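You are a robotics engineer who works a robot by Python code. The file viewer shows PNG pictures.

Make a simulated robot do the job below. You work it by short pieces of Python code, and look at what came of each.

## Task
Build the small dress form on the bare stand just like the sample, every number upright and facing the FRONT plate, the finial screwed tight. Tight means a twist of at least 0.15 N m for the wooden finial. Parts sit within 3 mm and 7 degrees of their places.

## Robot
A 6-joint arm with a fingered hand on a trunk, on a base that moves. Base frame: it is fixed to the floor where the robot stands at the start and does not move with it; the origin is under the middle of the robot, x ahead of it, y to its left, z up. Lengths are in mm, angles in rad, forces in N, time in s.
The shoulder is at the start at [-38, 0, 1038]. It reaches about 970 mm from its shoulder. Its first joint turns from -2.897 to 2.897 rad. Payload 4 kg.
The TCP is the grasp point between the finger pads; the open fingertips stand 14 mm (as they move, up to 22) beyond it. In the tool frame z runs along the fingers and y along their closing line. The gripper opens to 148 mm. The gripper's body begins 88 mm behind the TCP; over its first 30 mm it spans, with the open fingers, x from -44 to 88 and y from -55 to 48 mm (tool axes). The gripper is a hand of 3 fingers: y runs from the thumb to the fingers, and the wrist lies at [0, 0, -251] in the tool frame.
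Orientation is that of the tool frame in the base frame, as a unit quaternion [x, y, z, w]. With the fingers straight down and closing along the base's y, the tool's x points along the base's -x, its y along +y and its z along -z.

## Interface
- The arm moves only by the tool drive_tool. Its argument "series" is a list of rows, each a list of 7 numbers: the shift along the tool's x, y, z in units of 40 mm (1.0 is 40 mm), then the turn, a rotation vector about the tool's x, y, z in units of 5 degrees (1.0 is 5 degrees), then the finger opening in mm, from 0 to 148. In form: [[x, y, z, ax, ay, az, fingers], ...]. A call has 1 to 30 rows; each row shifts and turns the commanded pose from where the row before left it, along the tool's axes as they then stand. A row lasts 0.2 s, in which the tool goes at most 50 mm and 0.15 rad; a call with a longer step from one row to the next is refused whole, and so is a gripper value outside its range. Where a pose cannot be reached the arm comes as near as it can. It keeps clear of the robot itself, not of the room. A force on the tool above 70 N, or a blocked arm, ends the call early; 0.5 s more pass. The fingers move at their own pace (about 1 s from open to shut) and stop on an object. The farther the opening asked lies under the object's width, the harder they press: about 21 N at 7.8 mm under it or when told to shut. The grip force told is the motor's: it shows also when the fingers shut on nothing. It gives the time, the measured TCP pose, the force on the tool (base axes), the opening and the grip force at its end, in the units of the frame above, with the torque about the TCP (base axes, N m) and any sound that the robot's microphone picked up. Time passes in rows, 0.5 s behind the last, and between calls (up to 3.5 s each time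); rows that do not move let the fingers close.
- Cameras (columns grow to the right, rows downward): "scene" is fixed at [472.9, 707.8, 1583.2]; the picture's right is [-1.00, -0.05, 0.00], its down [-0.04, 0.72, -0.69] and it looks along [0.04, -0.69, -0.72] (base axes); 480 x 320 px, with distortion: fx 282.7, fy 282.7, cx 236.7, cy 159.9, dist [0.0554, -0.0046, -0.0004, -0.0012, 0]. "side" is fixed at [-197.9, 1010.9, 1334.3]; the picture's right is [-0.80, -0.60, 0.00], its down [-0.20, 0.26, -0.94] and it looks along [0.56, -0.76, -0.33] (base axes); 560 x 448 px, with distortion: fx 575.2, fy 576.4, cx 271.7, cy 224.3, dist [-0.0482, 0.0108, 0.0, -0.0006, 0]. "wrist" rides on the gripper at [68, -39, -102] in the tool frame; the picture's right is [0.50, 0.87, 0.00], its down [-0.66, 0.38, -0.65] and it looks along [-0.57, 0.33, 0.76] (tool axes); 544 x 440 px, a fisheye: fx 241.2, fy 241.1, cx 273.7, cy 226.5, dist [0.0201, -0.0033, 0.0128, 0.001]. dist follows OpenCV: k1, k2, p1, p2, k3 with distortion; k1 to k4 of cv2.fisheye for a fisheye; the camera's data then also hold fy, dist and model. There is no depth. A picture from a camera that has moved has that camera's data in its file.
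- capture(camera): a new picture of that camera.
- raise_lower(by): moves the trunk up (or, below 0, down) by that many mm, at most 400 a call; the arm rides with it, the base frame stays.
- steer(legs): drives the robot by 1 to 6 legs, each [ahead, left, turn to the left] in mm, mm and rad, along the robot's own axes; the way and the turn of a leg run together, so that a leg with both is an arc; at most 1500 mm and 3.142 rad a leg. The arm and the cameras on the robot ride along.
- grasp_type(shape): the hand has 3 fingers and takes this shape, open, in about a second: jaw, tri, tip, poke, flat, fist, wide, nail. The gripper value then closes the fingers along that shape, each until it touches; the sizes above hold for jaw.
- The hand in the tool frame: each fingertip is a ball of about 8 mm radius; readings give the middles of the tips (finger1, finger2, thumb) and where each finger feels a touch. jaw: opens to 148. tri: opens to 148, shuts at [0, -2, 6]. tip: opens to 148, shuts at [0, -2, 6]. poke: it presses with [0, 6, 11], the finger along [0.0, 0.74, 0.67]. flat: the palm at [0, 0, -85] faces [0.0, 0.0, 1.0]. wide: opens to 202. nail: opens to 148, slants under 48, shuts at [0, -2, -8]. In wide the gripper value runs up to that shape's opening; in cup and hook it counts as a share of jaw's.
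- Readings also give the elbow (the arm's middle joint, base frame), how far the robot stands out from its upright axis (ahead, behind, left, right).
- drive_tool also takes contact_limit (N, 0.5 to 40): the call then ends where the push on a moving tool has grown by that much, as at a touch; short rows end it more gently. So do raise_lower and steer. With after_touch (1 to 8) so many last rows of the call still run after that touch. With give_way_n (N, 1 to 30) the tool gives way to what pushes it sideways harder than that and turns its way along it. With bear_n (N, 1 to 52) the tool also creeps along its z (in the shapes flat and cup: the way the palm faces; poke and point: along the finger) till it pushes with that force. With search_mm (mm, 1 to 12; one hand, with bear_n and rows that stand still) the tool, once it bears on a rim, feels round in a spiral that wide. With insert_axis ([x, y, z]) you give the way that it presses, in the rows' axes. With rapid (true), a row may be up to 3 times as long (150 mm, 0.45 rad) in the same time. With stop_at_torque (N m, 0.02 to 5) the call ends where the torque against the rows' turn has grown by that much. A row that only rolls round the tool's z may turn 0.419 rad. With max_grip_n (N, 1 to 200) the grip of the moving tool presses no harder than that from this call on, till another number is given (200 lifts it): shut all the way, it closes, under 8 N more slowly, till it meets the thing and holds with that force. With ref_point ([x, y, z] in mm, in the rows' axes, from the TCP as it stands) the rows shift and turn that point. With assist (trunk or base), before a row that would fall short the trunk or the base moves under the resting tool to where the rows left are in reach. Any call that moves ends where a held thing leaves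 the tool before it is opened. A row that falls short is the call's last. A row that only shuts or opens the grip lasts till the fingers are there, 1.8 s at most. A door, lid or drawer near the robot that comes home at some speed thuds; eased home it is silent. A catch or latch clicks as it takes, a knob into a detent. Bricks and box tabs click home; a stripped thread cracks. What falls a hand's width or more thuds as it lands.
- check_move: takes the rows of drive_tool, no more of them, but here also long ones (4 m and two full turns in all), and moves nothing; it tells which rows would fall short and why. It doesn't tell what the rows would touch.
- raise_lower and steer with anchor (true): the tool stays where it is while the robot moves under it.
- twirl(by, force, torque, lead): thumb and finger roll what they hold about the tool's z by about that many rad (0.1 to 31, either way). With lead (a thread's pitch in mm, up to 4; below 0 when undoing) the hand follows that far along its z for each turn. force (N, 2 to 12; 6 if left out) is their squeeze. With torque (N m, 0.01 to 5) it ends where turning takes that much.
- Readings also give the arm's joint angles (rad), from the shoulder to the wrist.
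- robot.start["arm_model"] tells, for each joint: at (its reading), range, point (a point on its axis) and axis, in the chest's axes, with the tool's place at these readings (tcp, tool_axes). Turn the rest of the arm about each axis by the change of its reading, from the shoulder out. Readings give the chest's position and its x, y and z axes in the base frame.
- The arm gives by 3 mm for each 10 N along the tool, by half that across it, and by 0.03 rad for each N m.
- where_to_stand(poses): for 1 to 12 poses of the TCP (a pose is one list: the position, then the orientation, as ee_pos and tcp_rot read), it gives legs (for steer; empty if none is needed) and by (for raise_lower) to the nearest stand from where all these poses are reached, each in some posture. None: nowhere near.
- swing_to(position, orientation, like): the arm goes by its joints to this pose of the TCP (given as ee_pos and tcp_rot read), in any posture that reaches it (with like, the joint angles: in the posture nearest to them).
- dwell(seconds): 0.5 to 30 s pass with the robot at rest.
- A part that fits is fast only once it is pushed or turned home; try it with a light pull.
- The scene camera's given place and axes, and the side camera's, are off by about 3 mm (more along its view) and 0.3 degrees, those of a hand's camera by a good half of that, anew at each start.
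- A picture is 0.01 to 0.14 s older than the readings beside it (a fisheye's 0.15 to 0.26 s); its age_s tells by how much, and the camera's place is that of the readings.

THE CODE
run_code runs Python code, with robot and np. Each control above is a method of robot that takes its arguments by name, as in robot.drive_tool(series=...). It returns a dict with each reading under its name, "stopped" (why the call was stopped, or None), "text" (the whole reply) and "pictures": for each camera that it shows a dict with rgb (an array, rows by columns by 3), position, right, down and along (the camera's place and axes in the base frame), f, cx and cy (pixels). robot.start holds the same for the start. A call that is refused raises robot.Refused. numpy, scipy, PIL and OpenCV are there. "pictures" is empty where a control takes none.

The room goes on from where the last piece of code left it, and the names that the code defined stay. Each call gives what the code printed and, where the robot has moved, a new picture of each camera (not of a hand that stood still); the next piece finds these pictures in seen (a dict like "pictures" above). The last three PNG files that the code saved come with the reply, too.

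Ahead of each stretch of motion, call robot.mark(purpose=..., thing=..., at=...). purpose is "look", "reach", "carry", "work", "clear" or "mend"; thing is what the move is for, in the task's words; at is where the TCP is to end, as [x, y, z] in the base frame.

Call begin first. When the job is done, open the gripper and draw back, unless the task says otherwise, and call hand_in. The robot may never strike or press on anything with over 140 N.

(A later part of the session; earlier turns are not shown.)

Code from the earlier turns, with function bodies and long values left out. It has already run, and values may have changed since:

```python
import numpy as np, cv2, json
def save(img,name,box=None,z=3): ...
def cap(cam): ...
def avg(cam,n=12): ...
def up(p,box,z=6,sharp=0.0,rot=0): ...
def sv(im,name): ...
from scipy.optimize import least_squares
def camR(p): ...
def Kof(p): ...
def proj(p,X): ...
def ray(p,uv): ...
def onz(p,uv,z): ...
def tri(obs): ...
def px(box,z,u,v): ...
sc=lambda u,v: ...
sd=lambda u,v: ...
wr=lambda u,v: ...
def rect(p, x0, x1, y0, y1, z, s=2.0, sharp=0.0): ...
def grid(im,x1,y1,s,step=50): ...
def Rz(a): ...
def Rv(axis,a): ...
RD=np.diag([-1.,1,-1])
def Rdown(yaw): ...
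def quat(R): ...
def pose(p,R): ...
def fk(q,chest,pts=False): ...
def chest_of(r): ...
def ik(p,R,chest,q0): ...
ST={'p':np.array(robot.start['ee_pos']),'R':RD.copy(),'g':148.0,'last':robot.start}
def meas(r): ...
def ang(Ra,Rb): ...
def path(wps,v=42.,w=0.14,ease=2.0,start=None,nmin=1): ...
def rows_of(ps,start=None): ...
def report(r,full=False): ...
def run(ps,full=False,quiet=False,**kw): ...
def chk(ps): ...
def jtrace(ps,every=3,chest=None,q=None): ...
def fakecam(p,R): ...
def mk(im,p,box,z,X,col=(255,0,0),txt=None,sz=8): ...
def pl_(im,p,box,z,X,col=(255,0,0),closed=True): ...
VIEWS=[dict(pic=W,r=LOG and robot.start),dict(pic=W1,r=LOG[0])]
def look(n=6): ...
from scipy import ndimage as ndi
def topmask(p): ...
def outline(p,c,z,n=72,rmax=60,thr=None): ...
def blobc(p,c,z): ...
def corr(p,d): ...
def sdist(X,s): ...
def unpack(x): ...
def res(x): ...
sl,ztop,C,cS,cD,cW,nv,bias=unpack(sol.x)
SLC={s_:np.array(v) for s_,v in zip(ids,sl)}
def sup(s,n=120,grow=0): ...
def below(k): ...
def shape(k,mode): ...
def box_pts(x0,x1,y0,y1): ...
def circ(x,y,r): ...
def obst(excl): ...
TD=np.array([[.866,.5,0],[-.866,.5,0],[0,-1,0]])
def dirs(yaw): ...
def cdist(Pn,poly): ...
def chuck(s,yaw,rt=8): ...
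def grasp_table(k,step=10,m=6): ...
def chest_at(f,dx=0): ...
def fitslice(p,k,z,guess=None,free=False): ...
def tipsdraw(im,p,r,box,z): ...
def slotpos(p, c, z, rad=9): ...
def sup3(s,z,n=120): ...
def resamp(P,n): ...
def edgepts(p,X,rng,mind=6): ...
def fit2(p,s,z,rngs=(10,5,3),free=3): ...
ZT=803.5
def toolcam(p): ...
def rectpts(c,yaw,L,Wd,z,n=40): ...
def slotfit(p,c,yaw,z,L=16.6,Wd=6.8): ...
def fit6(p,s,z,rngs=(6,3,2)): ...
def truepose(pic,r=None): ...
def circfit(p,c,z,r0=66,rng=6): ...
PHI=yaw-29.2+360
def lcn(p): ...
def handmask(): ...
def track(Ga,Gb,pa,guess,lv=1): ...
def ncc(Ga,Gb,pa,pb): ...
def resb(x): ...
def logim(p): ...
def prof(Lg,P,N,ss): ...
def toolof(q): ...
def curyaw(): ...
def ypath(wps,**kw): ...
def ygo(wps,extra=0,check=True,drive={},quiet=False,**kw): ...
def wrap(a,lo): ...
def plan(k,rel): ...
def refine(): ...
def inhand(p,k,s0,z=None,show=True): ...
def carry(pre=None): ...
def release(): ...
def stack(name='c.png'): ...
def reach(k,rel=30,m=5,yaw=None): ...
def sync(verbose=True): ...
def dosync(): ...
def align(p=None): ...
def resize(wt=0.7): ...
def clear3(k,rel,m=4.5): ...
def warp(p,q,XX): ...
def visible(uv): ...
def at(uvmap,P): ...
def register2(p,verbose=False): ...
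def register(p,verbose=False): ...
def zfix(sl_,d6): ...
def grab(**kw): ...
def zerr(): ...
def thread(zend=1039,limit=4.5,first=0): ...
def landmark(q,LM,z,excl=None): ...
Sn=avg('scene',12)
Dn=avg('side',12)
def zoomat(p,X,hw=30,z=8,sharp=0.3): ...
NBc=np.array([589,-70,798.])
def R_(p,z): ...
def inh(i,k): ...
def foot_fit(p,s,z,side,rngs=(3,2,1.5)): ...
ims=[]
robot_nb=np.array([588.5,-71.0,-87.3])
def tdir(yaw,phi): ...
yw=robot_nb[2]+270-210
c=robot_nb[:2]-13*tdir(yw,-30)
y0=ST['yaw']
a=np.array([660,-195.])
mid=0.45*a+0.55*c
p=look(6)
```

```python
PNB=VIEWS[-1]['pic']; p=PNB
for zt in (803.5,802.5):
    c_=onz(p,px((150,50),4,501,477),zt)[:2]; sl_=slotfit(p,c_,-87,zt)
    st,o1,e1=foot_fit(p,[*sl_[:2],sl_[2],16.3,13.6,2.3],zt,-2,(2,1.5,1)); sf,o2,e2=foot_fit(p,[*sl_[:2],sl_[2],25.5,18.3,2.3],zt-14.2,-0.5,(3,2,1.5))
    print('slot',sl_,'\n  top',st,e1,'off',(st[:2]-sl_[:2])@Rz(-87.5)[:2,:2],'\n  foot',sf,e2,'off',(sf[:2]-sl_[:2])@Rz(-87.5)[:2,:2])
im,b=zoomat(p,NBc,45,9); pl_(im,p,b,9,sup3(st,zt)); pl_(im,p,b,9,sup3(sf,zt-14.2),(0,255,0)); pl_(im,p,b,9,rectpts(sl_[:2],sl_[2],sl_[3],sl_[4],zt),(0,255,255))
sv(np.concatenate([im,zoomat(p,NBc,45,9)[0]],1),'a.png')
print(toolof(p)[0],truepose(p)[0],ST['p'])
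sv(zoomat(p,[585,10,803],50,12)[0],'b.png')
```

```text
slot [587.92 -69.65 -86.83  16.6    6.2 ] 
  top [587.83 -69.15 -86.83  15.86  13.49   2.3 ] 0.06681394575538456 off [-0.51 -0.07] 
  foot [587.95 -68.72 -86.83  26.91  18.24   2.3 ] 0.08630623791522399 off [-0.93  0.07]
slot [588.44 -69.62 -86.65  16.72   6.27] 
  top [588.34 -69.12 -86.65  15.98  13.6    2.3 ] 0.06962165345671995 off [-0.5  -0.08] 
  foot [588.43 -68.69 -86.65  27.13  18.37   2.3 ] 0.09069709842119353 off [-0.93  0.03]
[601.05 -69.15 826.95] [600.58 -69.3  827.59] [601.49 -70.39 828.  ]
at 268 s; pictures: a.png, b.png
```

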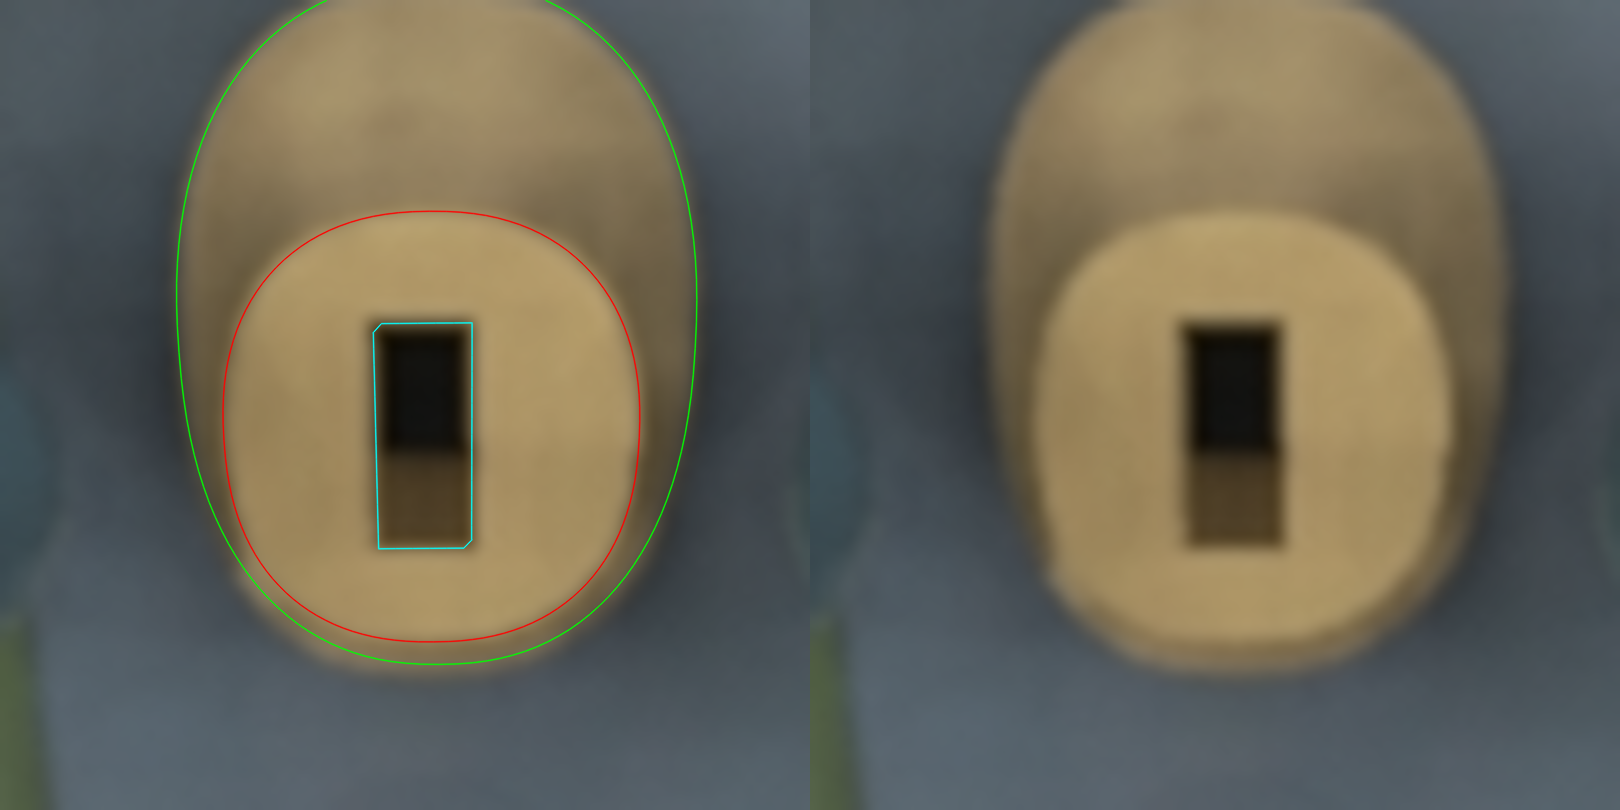

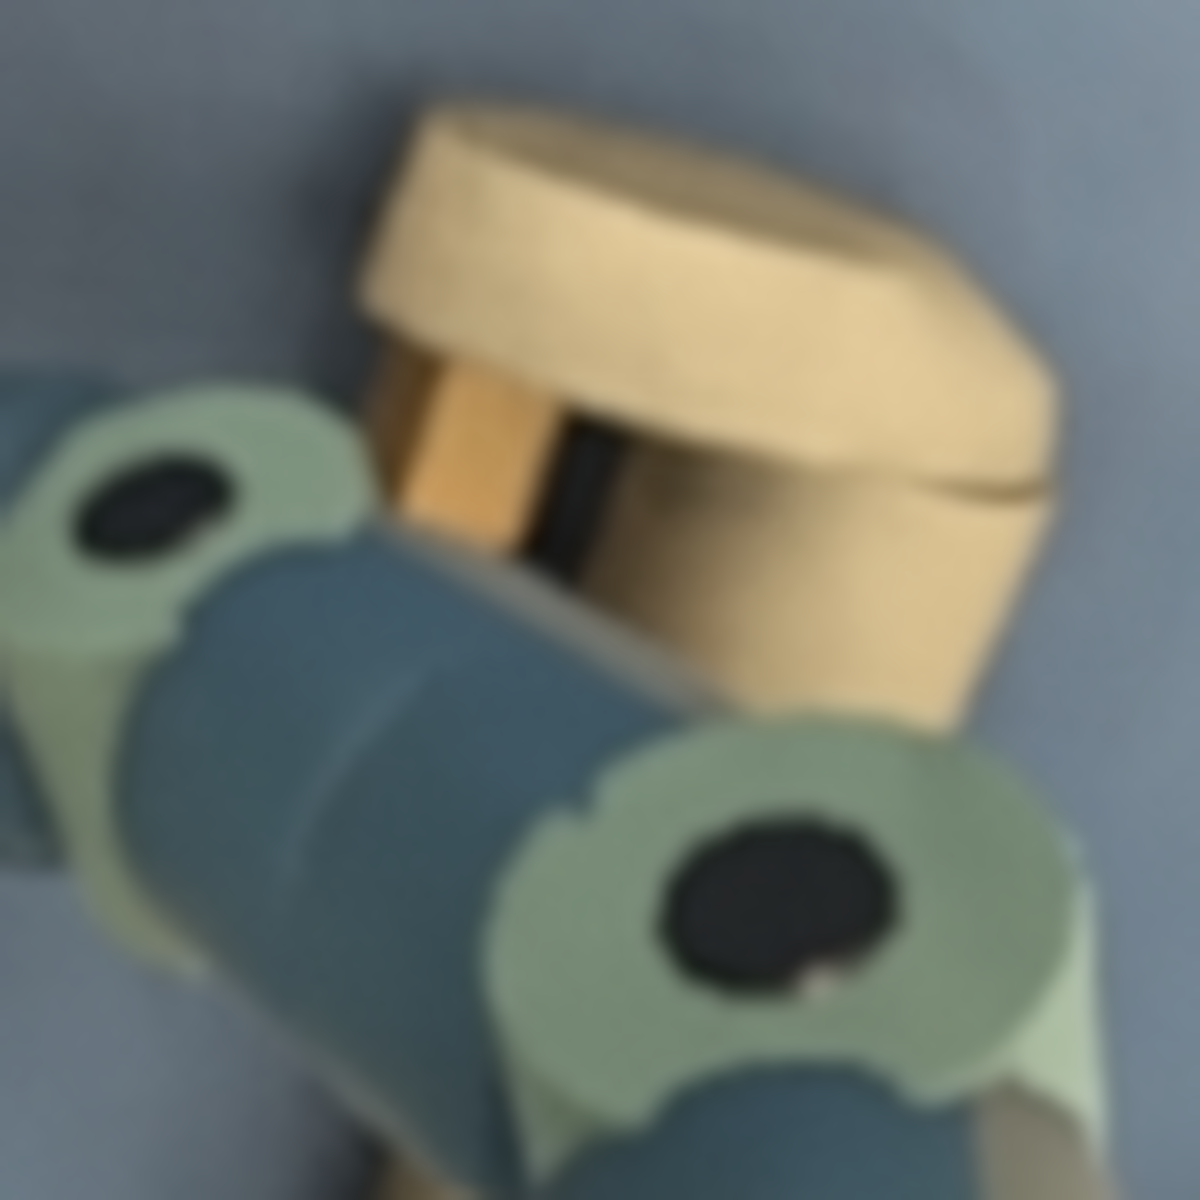

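```python
def sphere_outline(p,c,r,n=60):
    d=c-p['position']; L=np.linalg.norm(d); d=d/L; u=np.cross(d,[0.3,0.5,0.81]); u/=np.linalg.norm(u); v=np.cross(d,u); t=np.linspace(0,2*np.pi,n)
    return c-d*r*r/L+r*np.sqrt(1-(r/L)**2)*(np.outer(np.cos(t),u)+np.outer(np.sin(t),v))
T=toolcam(PNB); im=up(PNB,(190,130,370,290),8)
for dd in TD:
    c_=RD@np.array([dd[0]*32.9,dd[1]*32.9,5.8]); pl_(im,T,(190,130),8,sphere_outline(T,c_,8))
sv(im,'a.png'); print(TD)
for k,i in [(240,21),(238,24),(219,28),(193,32),(169,36),(178,40),(194,44),(216,48),(223,52),(221,57),(229,61)]:
    T=toolcam(VIEWS[i]['pic']); best=None
    for yw_ in (-30,-20):
        s,e,n=fit2(T,np.r_[-5,2,yw_,SLC[k][3:]],ZT-805.1,(8,4,2),free=3)
        if best is None or e/n<best[0]: best=(e/n,s)
    s=best[1]; c_,r_,an=chuck(s,0,6.5); print(k,s[:3],'chuck centre in camera frame',c_,round(r_,1))
```

```text
[[ 0.87  0.5   0.  ]
 [-0.87  0.5   0.  ]
 [ 0.   -1.    0.  ]]
240 [ -7.57   2.56 -29.88] chuck centre in camera frame [-1.99 -0.73] 41.9
238 [ -7.61   1.93 -29.62] chuck centre in camera frame [-2.43 -1.25] 40.6
219 [ -6.07   1.87 -29.75] chuck centre in camera frame [-1.38 -0.95] 37.7
193 [ -5.41   2.76 -28.67] chuck centre in camera frame [-1.6   0.05] 32.6
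169 [ -4.35   4.37 -20.2 ] chuck centre in camera frame [-1.96 -0.5 ] 31.7
178 [ -4.85   2.29 -26.88] chuck centre in camera frame [-1.15 -1.1 ] 33.7
194 [ -5.45   2.33 -29.75] chuck centre in camera frame [-0.96 -0.36] 37.2
216 [ -5.85   1.77 -29.38] chuck centre in camera frame [-1.17 -1.18] 40.0
223 [ -6.87   2.36 -27.89] chuck centre in camera frame [-2.49 -1.13] 39.5
221 [ -7.65   2.76 -29.2 ] chuck centre in camera frame [-2.39 -0.89] 38.2
229 [ -7.42   5.36 -27.66] chuck centre in camera frame [-2.79 -0.91] 35.3
at 268 s; pictures: a.png
```

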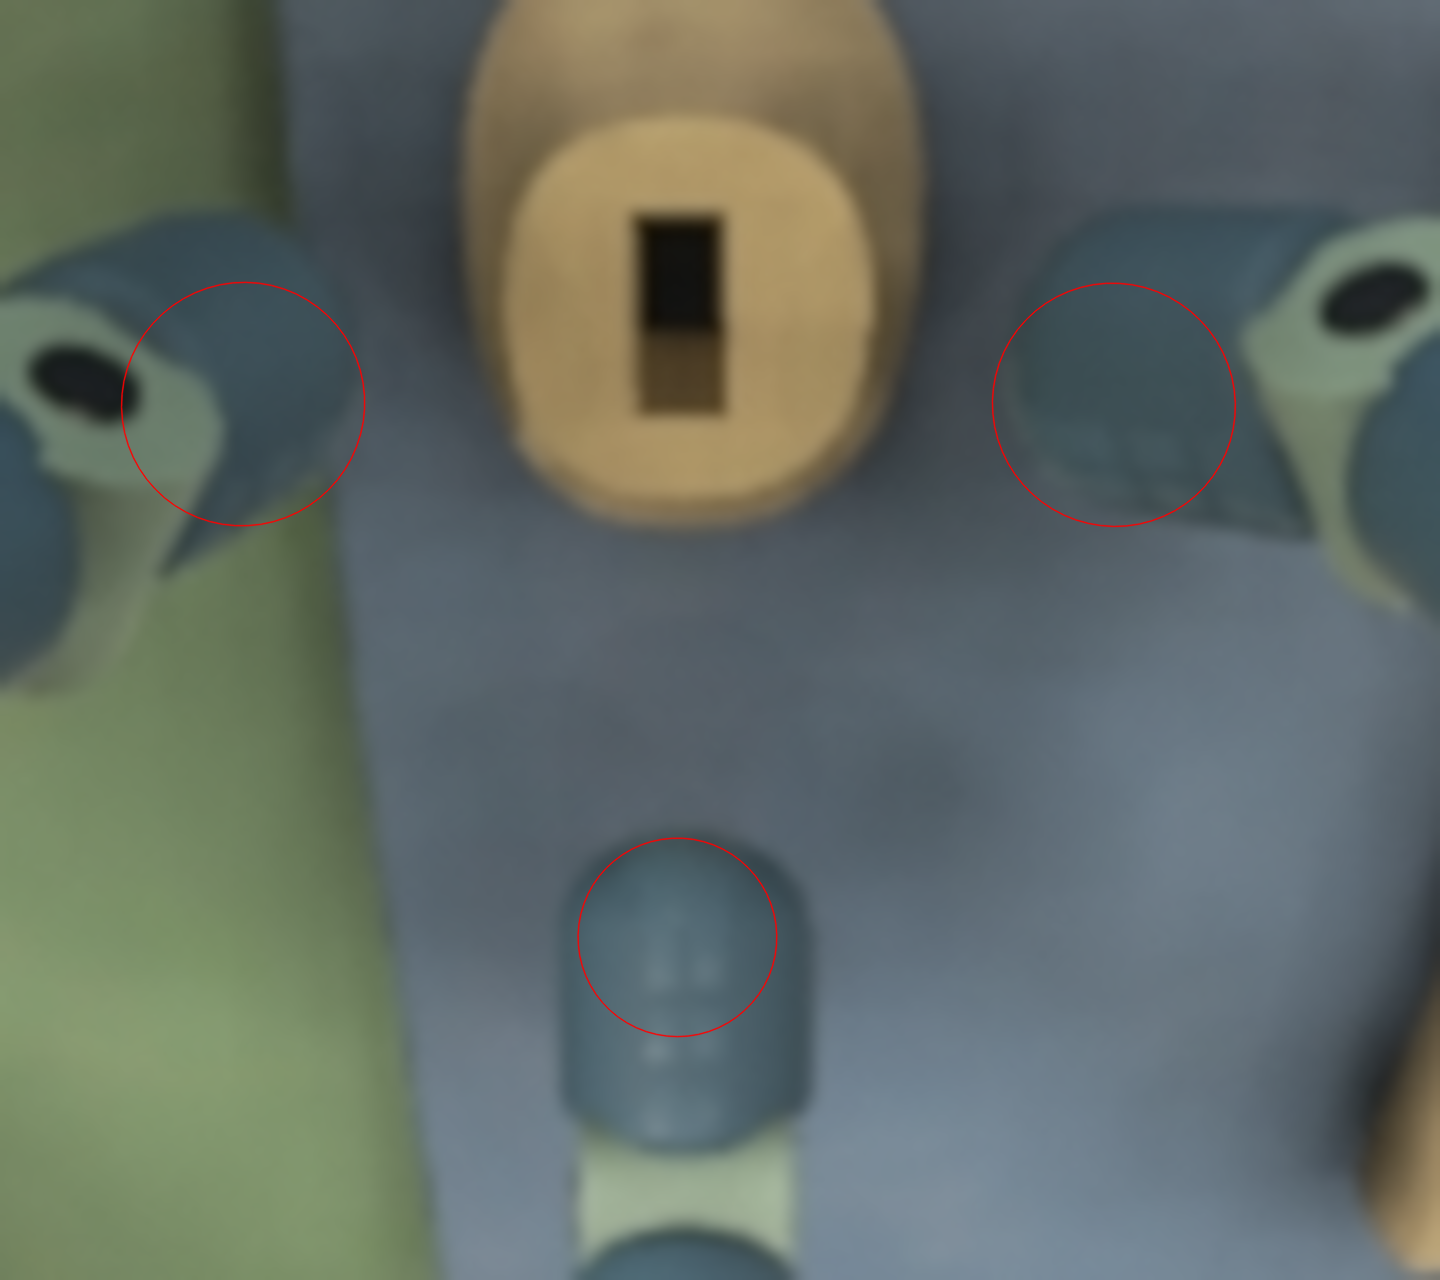

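```python
CO=np.array([-1.8,-0.8])
yw=-26.8; c=ST['p'][:2]+[2.0,0.25]
ps,y=ypath([([*c,818],yw,50),([*c,805.8],yw,50)],v=12); ST['yaw']=y
ps+=[(ps[-1][0],ps[-1][1],float(x)) for x in (46,42,38.5,35,32,29,29,29)]
r=run(ps,max_grip_n=3)
p=look(4); sv(up(p,(190,110,370,290),6),'a.png')
```

```text
t 271.4 stop: None | pos [604.1 -70.8 806. ] err [ 0.61 -0.66  0.2 ] rot err deg [-0.3  -0.28 -0.13]
   F [0.1, -0.7, 0.6] T [-0.01, 0.03, 0.0] w 30.9 gf 2.3 tips [[20.5, 12.9, 5.6], [-18.1, 10.0, 4.7], [0.3, -24.0, 6.6]] q [0.29, 0.508, 0.0, 1.988, 0.099, 0.482, -1.473]
    {'mean force': [-0.05, -0.11, 0.07], 'touch': [[18.9, 8.3, 9.7], None, [3.3, -19.4, 8.7]], "joints allow a turn about the tool's z of": [4.363, -1.396]}
at 271 s; pictures: scene, wrist, side, a.png
```

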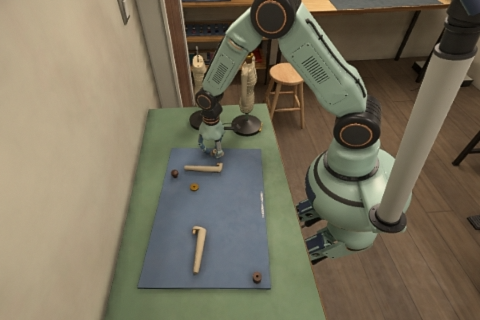

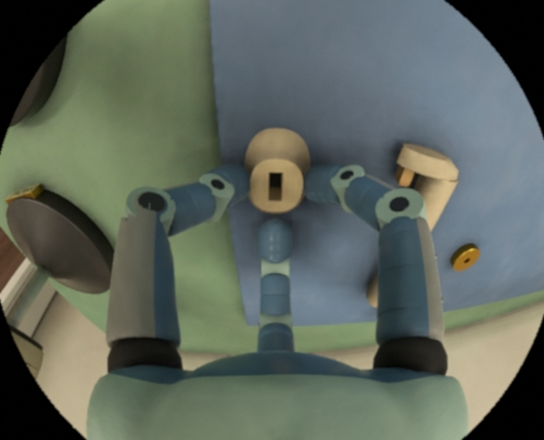

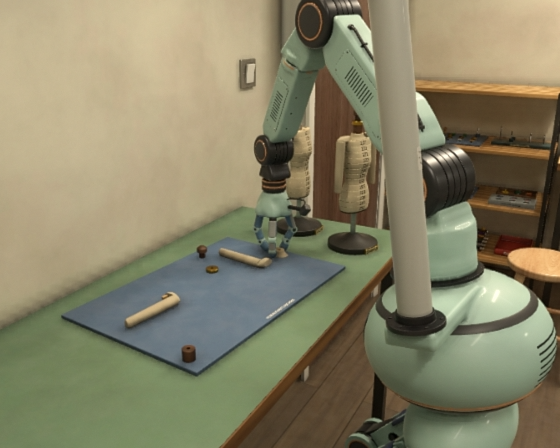

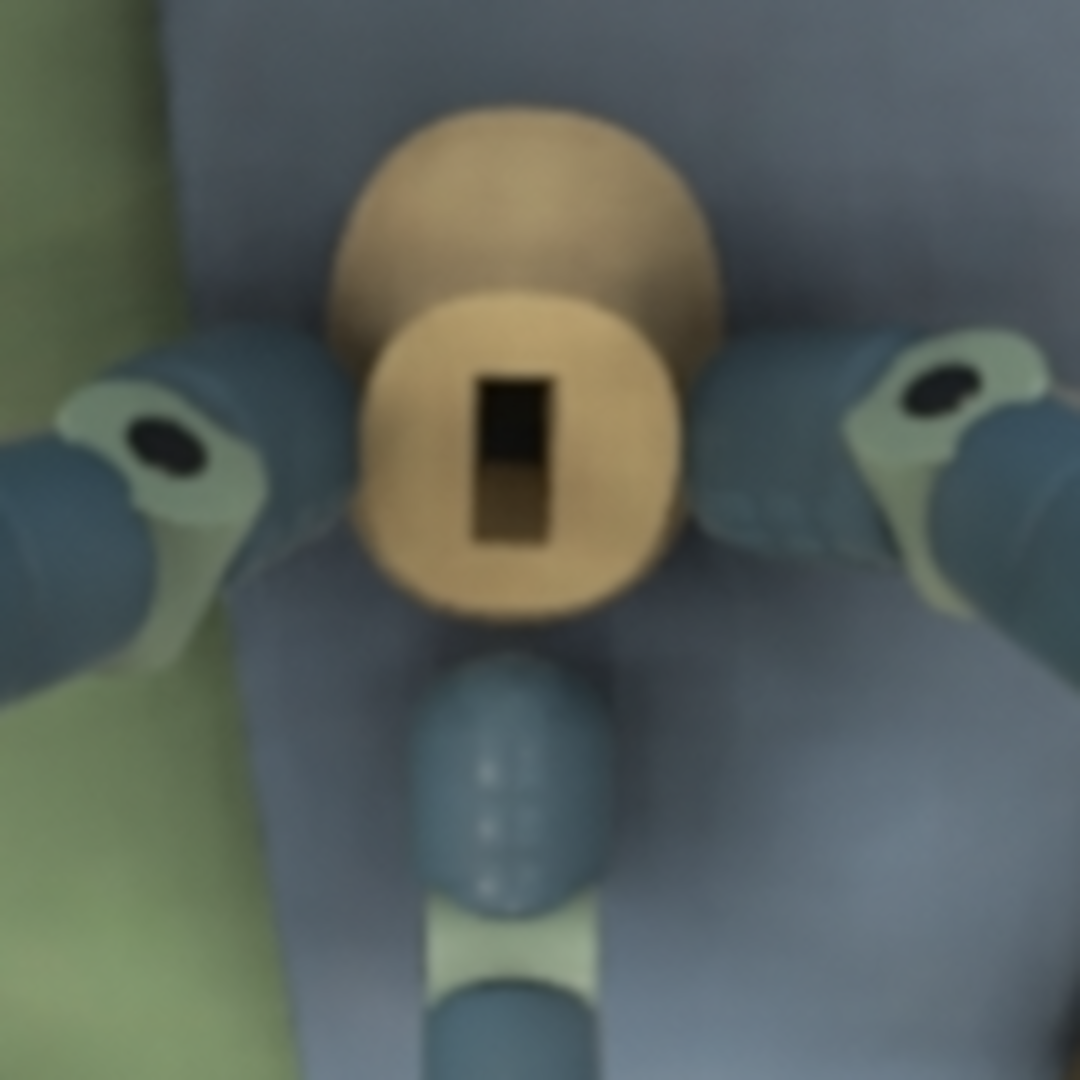

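```python
SLC['nb']=np.array([588.3,-69.1,-86.7,15.95,13.55,2.3])
def nbhand(p,c0=(-13,-7.5),z=-3.0):
    T=toolcam(p); sl_=slotfit(T,np.array(c0,float),-60,z,16.6,6.3); sl_=slotfit(T,sl_[:2],sl_[2],z,16.6,6.3)
    st,o1,e1=foot_fit(T,[*sl_[:2],sl_[2],15.95,13.55,2.3],z,-0.6,(2,1.5,1)); sf,o2,e2=foot_fit(T,[*sl_[:2],sl_[2],27,18.3,2.3],z-14.2,0,(4,2,1.5))
    print('slot',sl_,'\n  top',st,round(e1,2),'\n  foot',sf,round(e2,2),'near end',((sf[:2]-sl_[:2])@Rz(sl_[2])[:2,:2])+[0,-sf[3]])
    b=(190,100); im=up(p,(190,100,370,280),5); pl_(im,T,b,5,sup3(st,z)); pl_(im,T,b,5,sup3(sf,z-14.2),(0,255,0)); pl_(im,T,b,5,rectpts(sl_[:2],sl_[2],sl_[3],sl_[4],z),(0,255,255))
    return sl_,st,sf,im
PNBg=VIEWS[-1]['pic']; sl0,st0,sf0,im0=nbhand(PNBg)
assert abs(sl0[3]-16.6)<0.6 and abs(sl0[2]+60)<4
RODC=np.array([672.0,-277.4])
y1=wrap(PHI-sl0[2],-290); y0=ST['yaw']; t=RODC-Rz(y1)[:2,:2]@sl0[:2]; print(y1,t)
p0=ST['p'].copy(); a=np.array([662,-190.]); mid=0.45*a+0.55*p0[:2]; g=ST['g']
robot.mark(purpose='carry',thing='neck base',at=[t[0],t[1],1085])
ps,y=ypath([([p0[0],p0[1],p0[2]+35],y0,g),([*mid,1000],y0+0.42*(y1-y0),g),([*a,1144],y0+0.85*(y1-y0),g),([*t,1157],y1,g),([*t,1143],y1,g)],v=32,ease=3.0)
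ps+=[ps[-1]]; print(len(ps))
tx=robot.check_move(series=rows_of(ps[:30]))['text']; assert 'every row is in reach' in tx,tx
r=run(ps); ST['yaw']=y
p=look(6); sl1,st1,sf1,im1=nbhand(p,sl0[:2]); sv(np.concatenate([im0,im1],1),'a.png')
```

```text
slot [-11.93  -6.58 -61.56  16.69   6.46] 
  top [-11.96  -5.96 -61.56  16.43  13.7    2.3 ] 0.11 
  foot [-14.51  -6.79 -61.56  24.65  18.18   2.3 ] 0.09 near end [ -1.04 -27.02]
-109.74124694644854 [ 674.17 -290.85]
19
t 272.5 stop: stopped in row 4: the held thing left the tool; the commanded pose is now the measured one | pos [602.9 -70.1 832.1] err [ -71.27  220.75 -310.9 ] rot err deg [-0.48 -0.19 82.92]
   F [0.2, 1.0, -0.5] T [-0.01, -0.03, 0.0] w 29.9 gf 0.0 tips [[19.9, 10.9, 4.9], [-19.3, 11.3, 6.2], [-0.4, -23.3, 6.4]] q [0.293, 0.447, 0.0, 1.993, 0.091, 0.534, -1.468]
    {"joints allow a turn about the tool's z of": [4.363, -1.571], 'stopped in row 4': 'the held thing left the tool; the commanded pose is now the measured one'}
slot [-13.91  -7.57 -59.45  14.12   5.57] 
  top [-12.99  -7.77 -59.45  16.5   13.02   2.3 ] 0.14 
  foot [-25.39 -15.44 -59.45  14.67  16.98   2.3 ] 0.19 near end [  0.94 -28.55]
at 272 s; pictures: scene, wrist, side, a.png
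```

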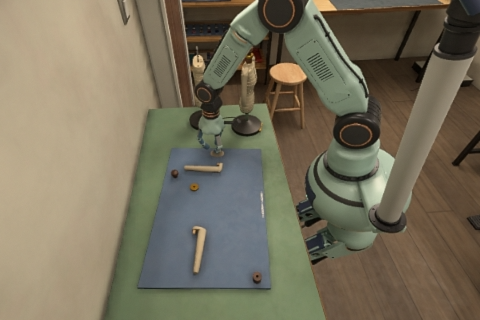

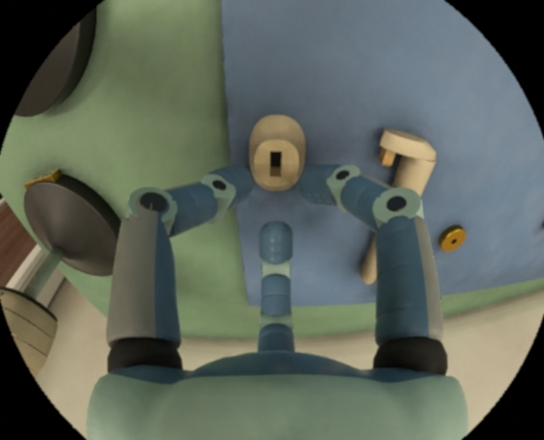

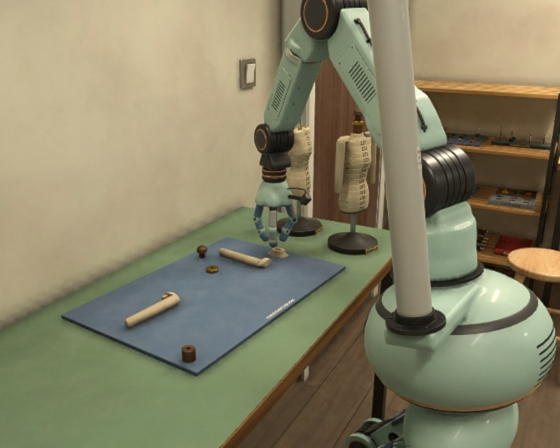

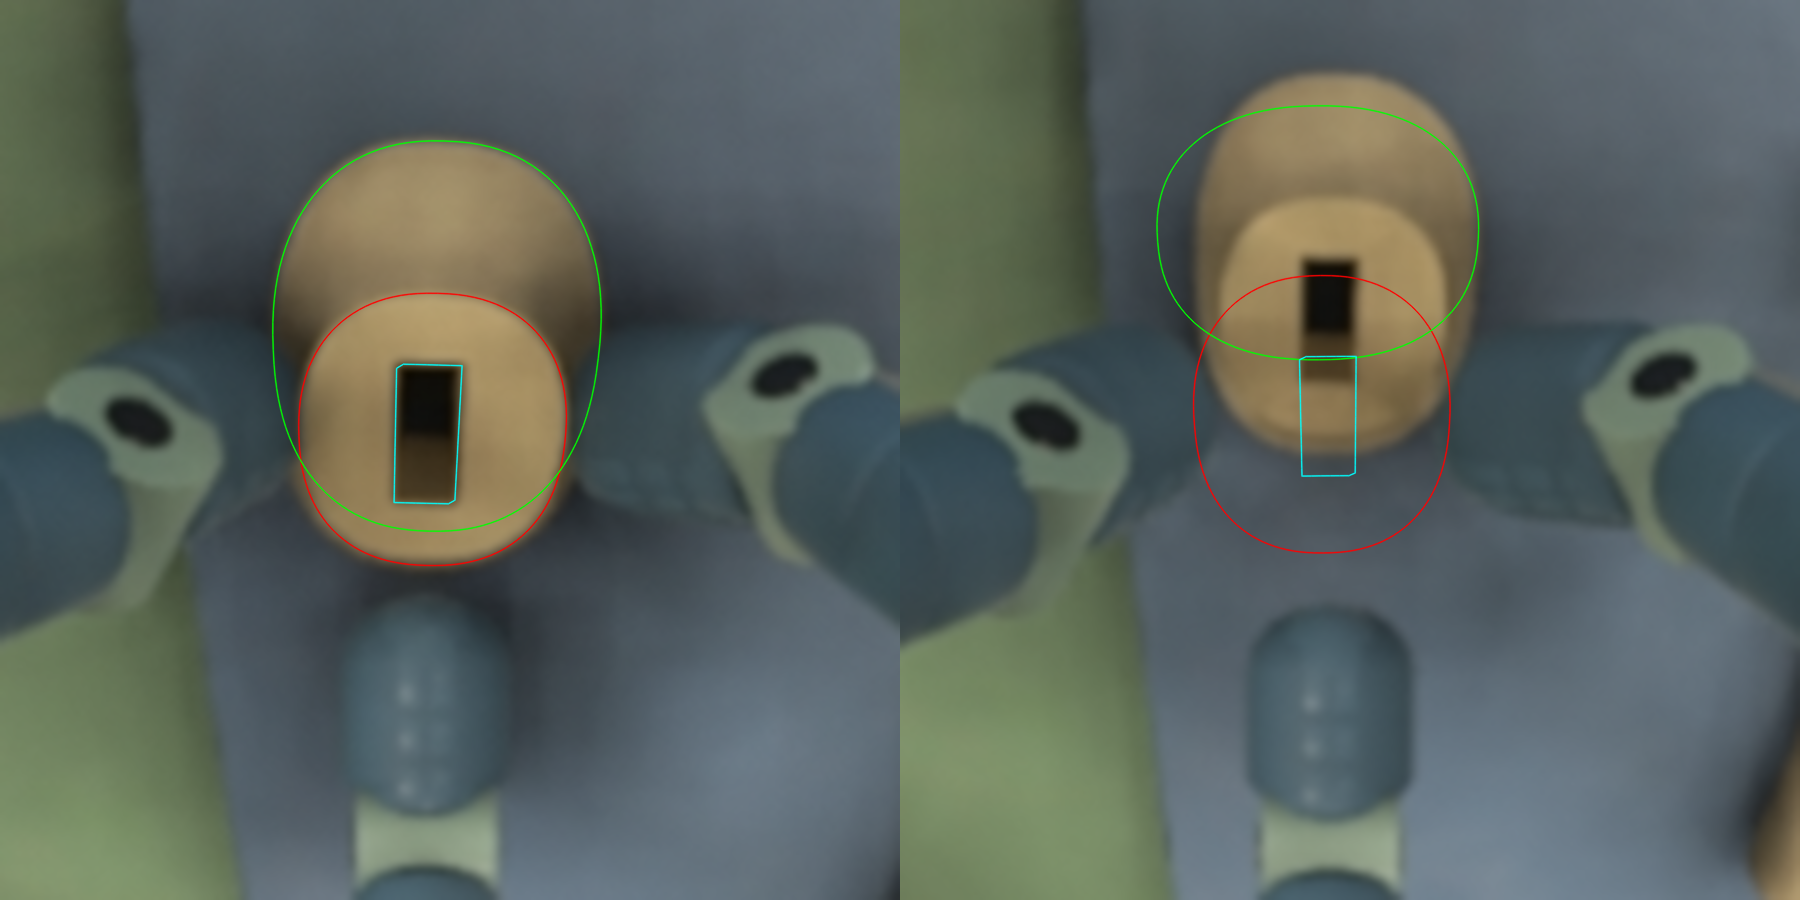

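```python
dosync(); ST['yaw']=curyaw(); ST['g']=29.0; print(ST['p'],ST['yaw'])
p=VIEWS[-1]['pic']; zt=803.0
c_=onz(p,px((190,100),5,1329-900,320),zt)[:2]; sl_=slotfit(p,c_,-87,zt); print(sl_,toolof(p)[0],truepose(p)[0])
print('at grasp',slotfit(PNBg,sl_[:2],-87,zt),toolof(PNBg)[0])
# profile seen by the side and scene cameras earlier
ims=[]
for q in (corr(Dn,cD),corr(Sn,cS)):
    im,b=zoomat(q,[588.3,-69.1,797],16,28,0.5); ims.append(im)
sv(np.concatenate(ims,1),'a.png')
im,b=zoomat(VIEWS[7]['pic'],[588.3,-69.1,797],36,12); im2,b=zoomat(PNB,[588.3,-69.1,797],45,10); 
def enh(im): f=im.astype(float); return np.clip((f-60)*1.9,0,255).astype(np.uint8)
sv(np.concatenate([enh(im[:860,:860]),enh(im2[:860,:860])],1),'b.png')
```

```text
sync 14 [ 0.4   0.34 -0.74] [-0.05  0.01 -0.06] rms 0.28
[603.3  -69.76 831.36] -26.884051514127457
[588.62 -70.49 -88.16  16.41   6.25] [602.84 -70.14 831.09] [602.86 -70.08 831.59]
at grasp [589.46 -71.01 -88.46  16.41   6.31] [604.28 -70.44 804.04]
at 272 s; pictures: scene, wrist, side, a.png, b.png
```

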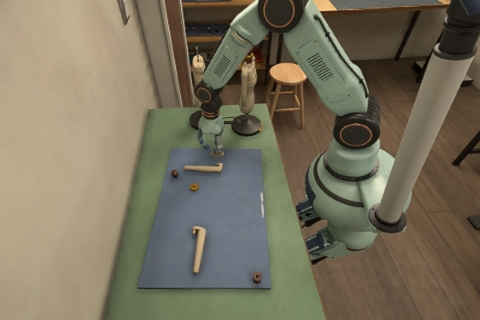

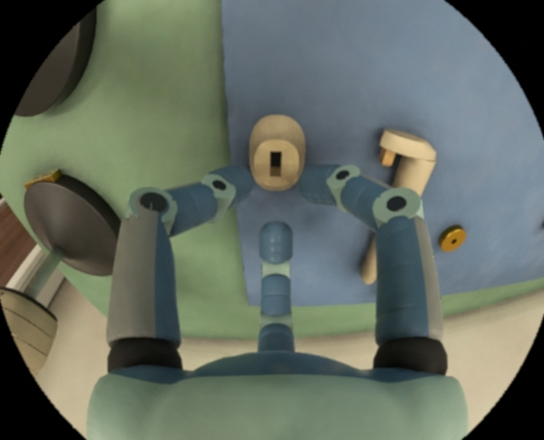

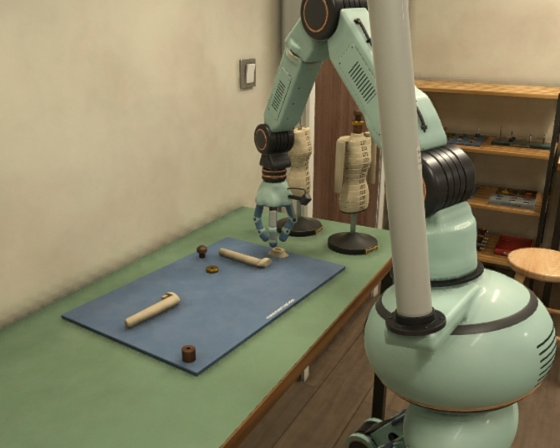

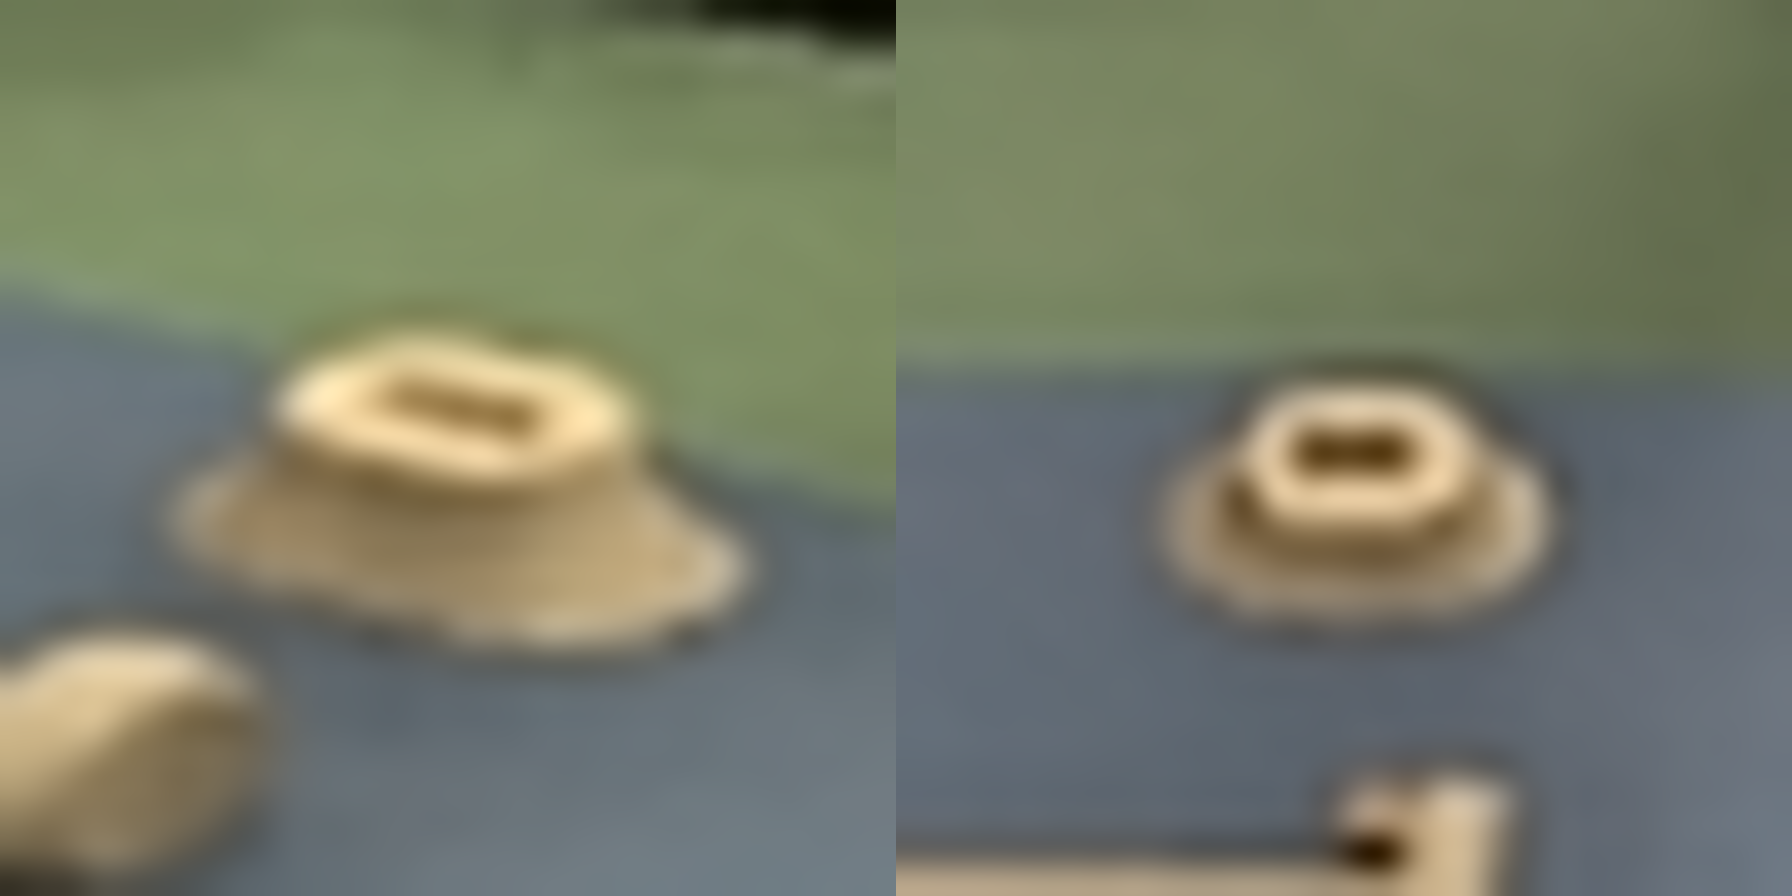

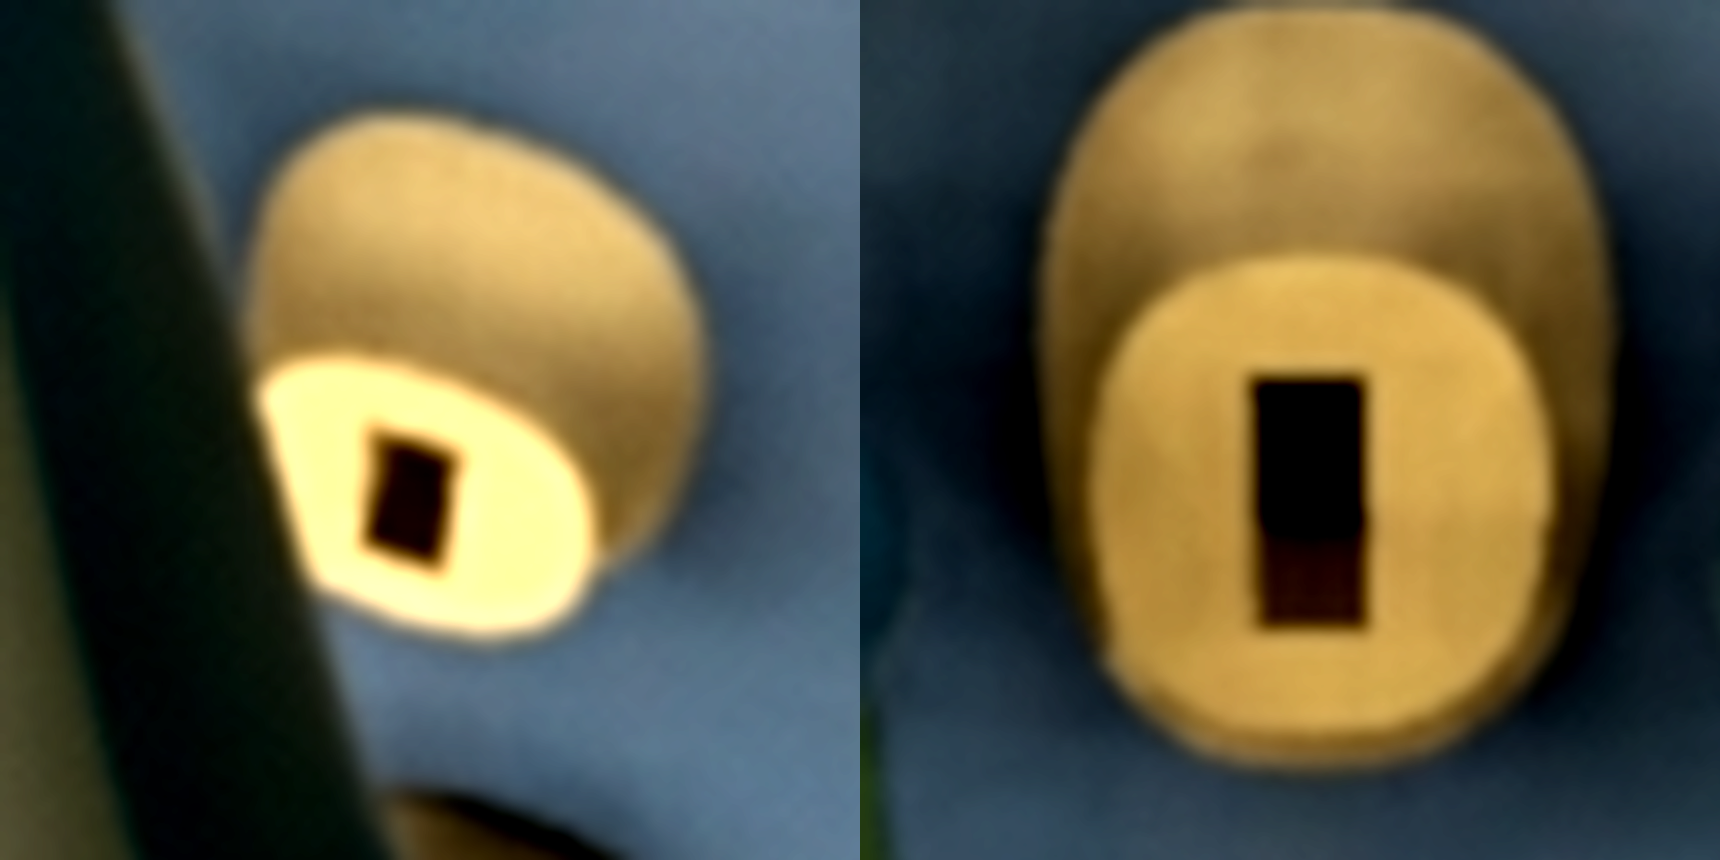

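```python
yw=-28.2; c=ST['p'][:2]+[-0.1,0.15]
robot.mark(purpose='mend',thing='neck base',at=[c[0],c[1],807.9])
ps,y=ypath([([*c,822],yw,43),([*c,807.9],yw,43)],v=10); ST['yaw']=y
ps+=[(ps[-1][0],ps[-1][1],float(x)) for x in (39.5,36,32.8,29.6,26.5,26.5,26.5)]
print([(round(a[0][2],1),a[2]) for a in ps])
r=run(ps,max_grip_n=3)
p=look(4); PNBg2=p; sl0,st0,sf0,im0=nbhand(p,z=-4.8); sv(im0,'a.png'); print(truepose(p)[0])
```

```text
[(np.float64(827.8), 34.3961628143452), (np.float64(819.6), 43.0), (np.float64(811.5), 43.0), (np.float64(807.9), 43.0), (np.float64(807.9), 39.5), (np.float64(807.9), 36.0), (np.float64(807.9), 32.8), (np.float64(807.9), 29.6), (np.float64(807.9), 26.5), (np.float64(807.9), 26.5), (np.float64(807.9), 26.5)]
t 275.5 stop: None | pos [603.4 -67.8 808.6] err [0.2  1.81 0.7 ] rot err deg [0.17 0.19 0.07]
   F [-0.2, 0.2, 0.3] T [-0.01, 0.0, 0.01] w 33.4 gf 2.9 tips [[18.6, 12.3, 4.5], [-17.7, 9.9, 4.4], [-0.3, -22.9, 4.2]] q [0.29, 0.501, 0.0, 1.986, 0.101, 0.497, -1.45]
    {'mean force': [0.02, -0.1, 0.17], 'touch': [[17.4, 6.8, 7.1], None, [3.0, -17.6, 6.9]], "joints allow a turn about the tool's z of": [4.363, -1.571]}
slot [-11.    -6.53 -58.85  16.55   6.29] 
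  top [-11.2   -6.27 -58.85  16.04  13.57   2.3 ] 0.09 
  foot [-13.33  -6.81 -58.85  24.61  17.96   2.3 ] 0.06 near end [ -0.96 -26.74]
[602.74 -68.   808.02]
at 276 s; pictures: scene, wrist, side, a.png
```

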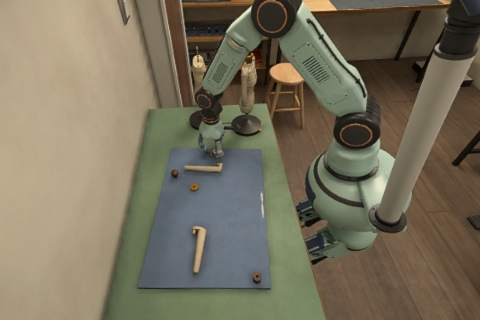

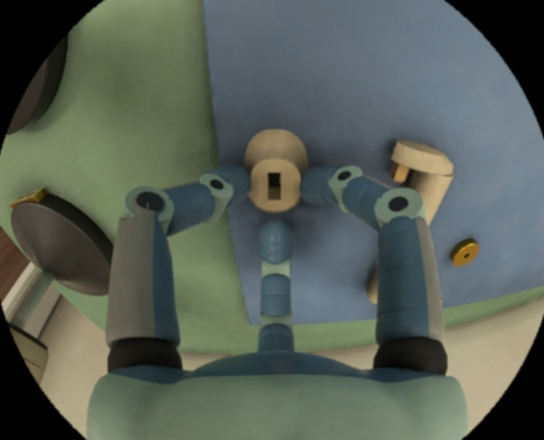

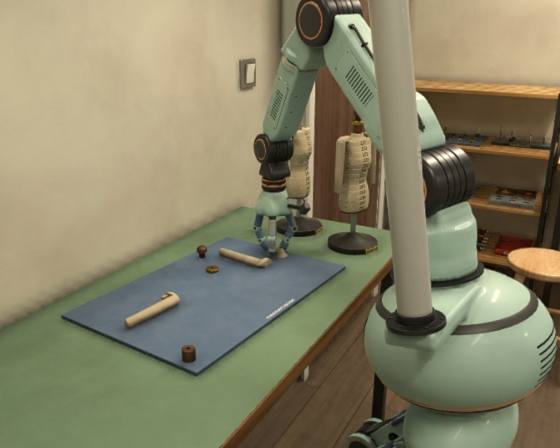

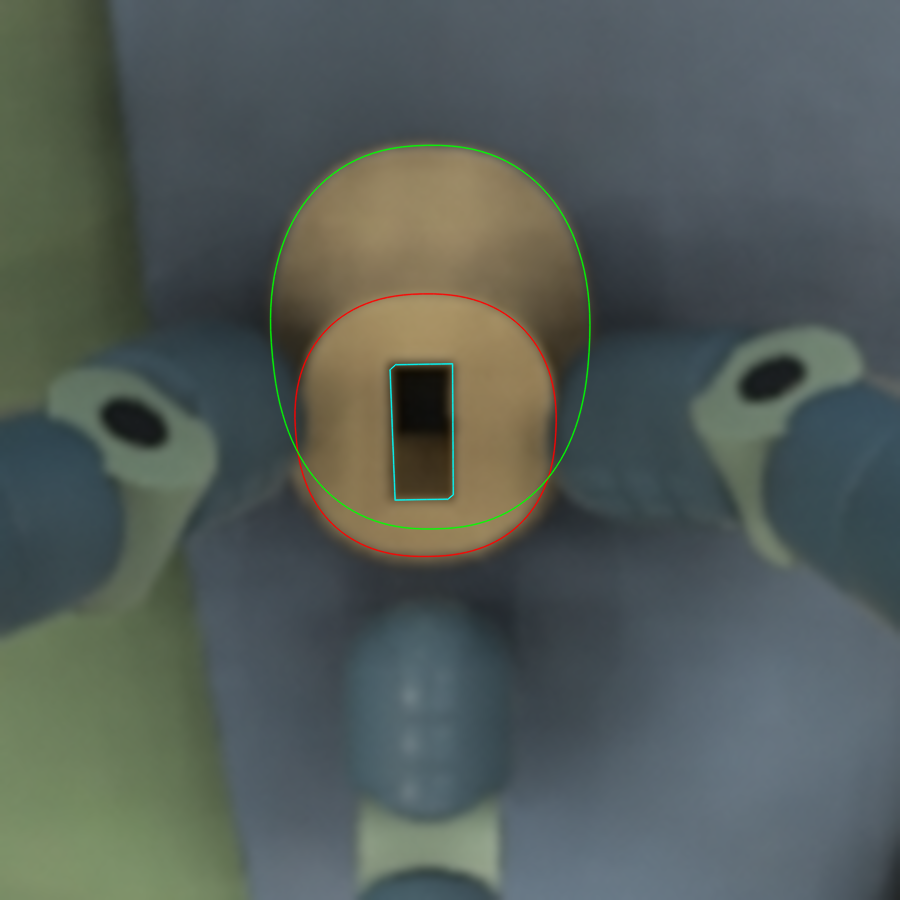

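```python
y1=wrap(PHI-sl0[2],-290); t=RODC-Rz(y1)[:2,:2]@sl0[:2]
robot.mark(purpose='carry',thing='neck base',at=[t[0],t[1],1087])
p0=ST['p'].copy()
ps=[(p0+[0,0,dz],ST['R'],ST['g']) for dz in (2,7,14,21,25)]
r=run(ps)
p=look(4); sv(np.concatenate([up(PNBg2,(190,100,370,280),5),up(p,(190,100,370,280),5)],1),'a.png')
```

```text
t 276.8 stop: None | pos [603.  -69.3 832.1] err [-0.2   0.31 -0.8 ] rot err deg [0.17 0.19 0.07]
   F [0.8, 0.3, -1.0] T [-0.02, 0.01, -0.01] w 33.4 gf 3.2 tips [[18.6, 12.3, 4.5], [-17.6, 10.5, 3.7], [-0.3, -22.9, 4.2]] q [0.293, 0.449, 0.0, 1.983, 0.093, 0.552, -1.445]
    {'touch': [[16.5, 6.9, 7.3], None, [3.2, -18.1, 7.2]], "joints allow a turn about the tool's z of": [4.363, -1.571]}
at 277 s; pictures: scene, wrist, side, a.png
```

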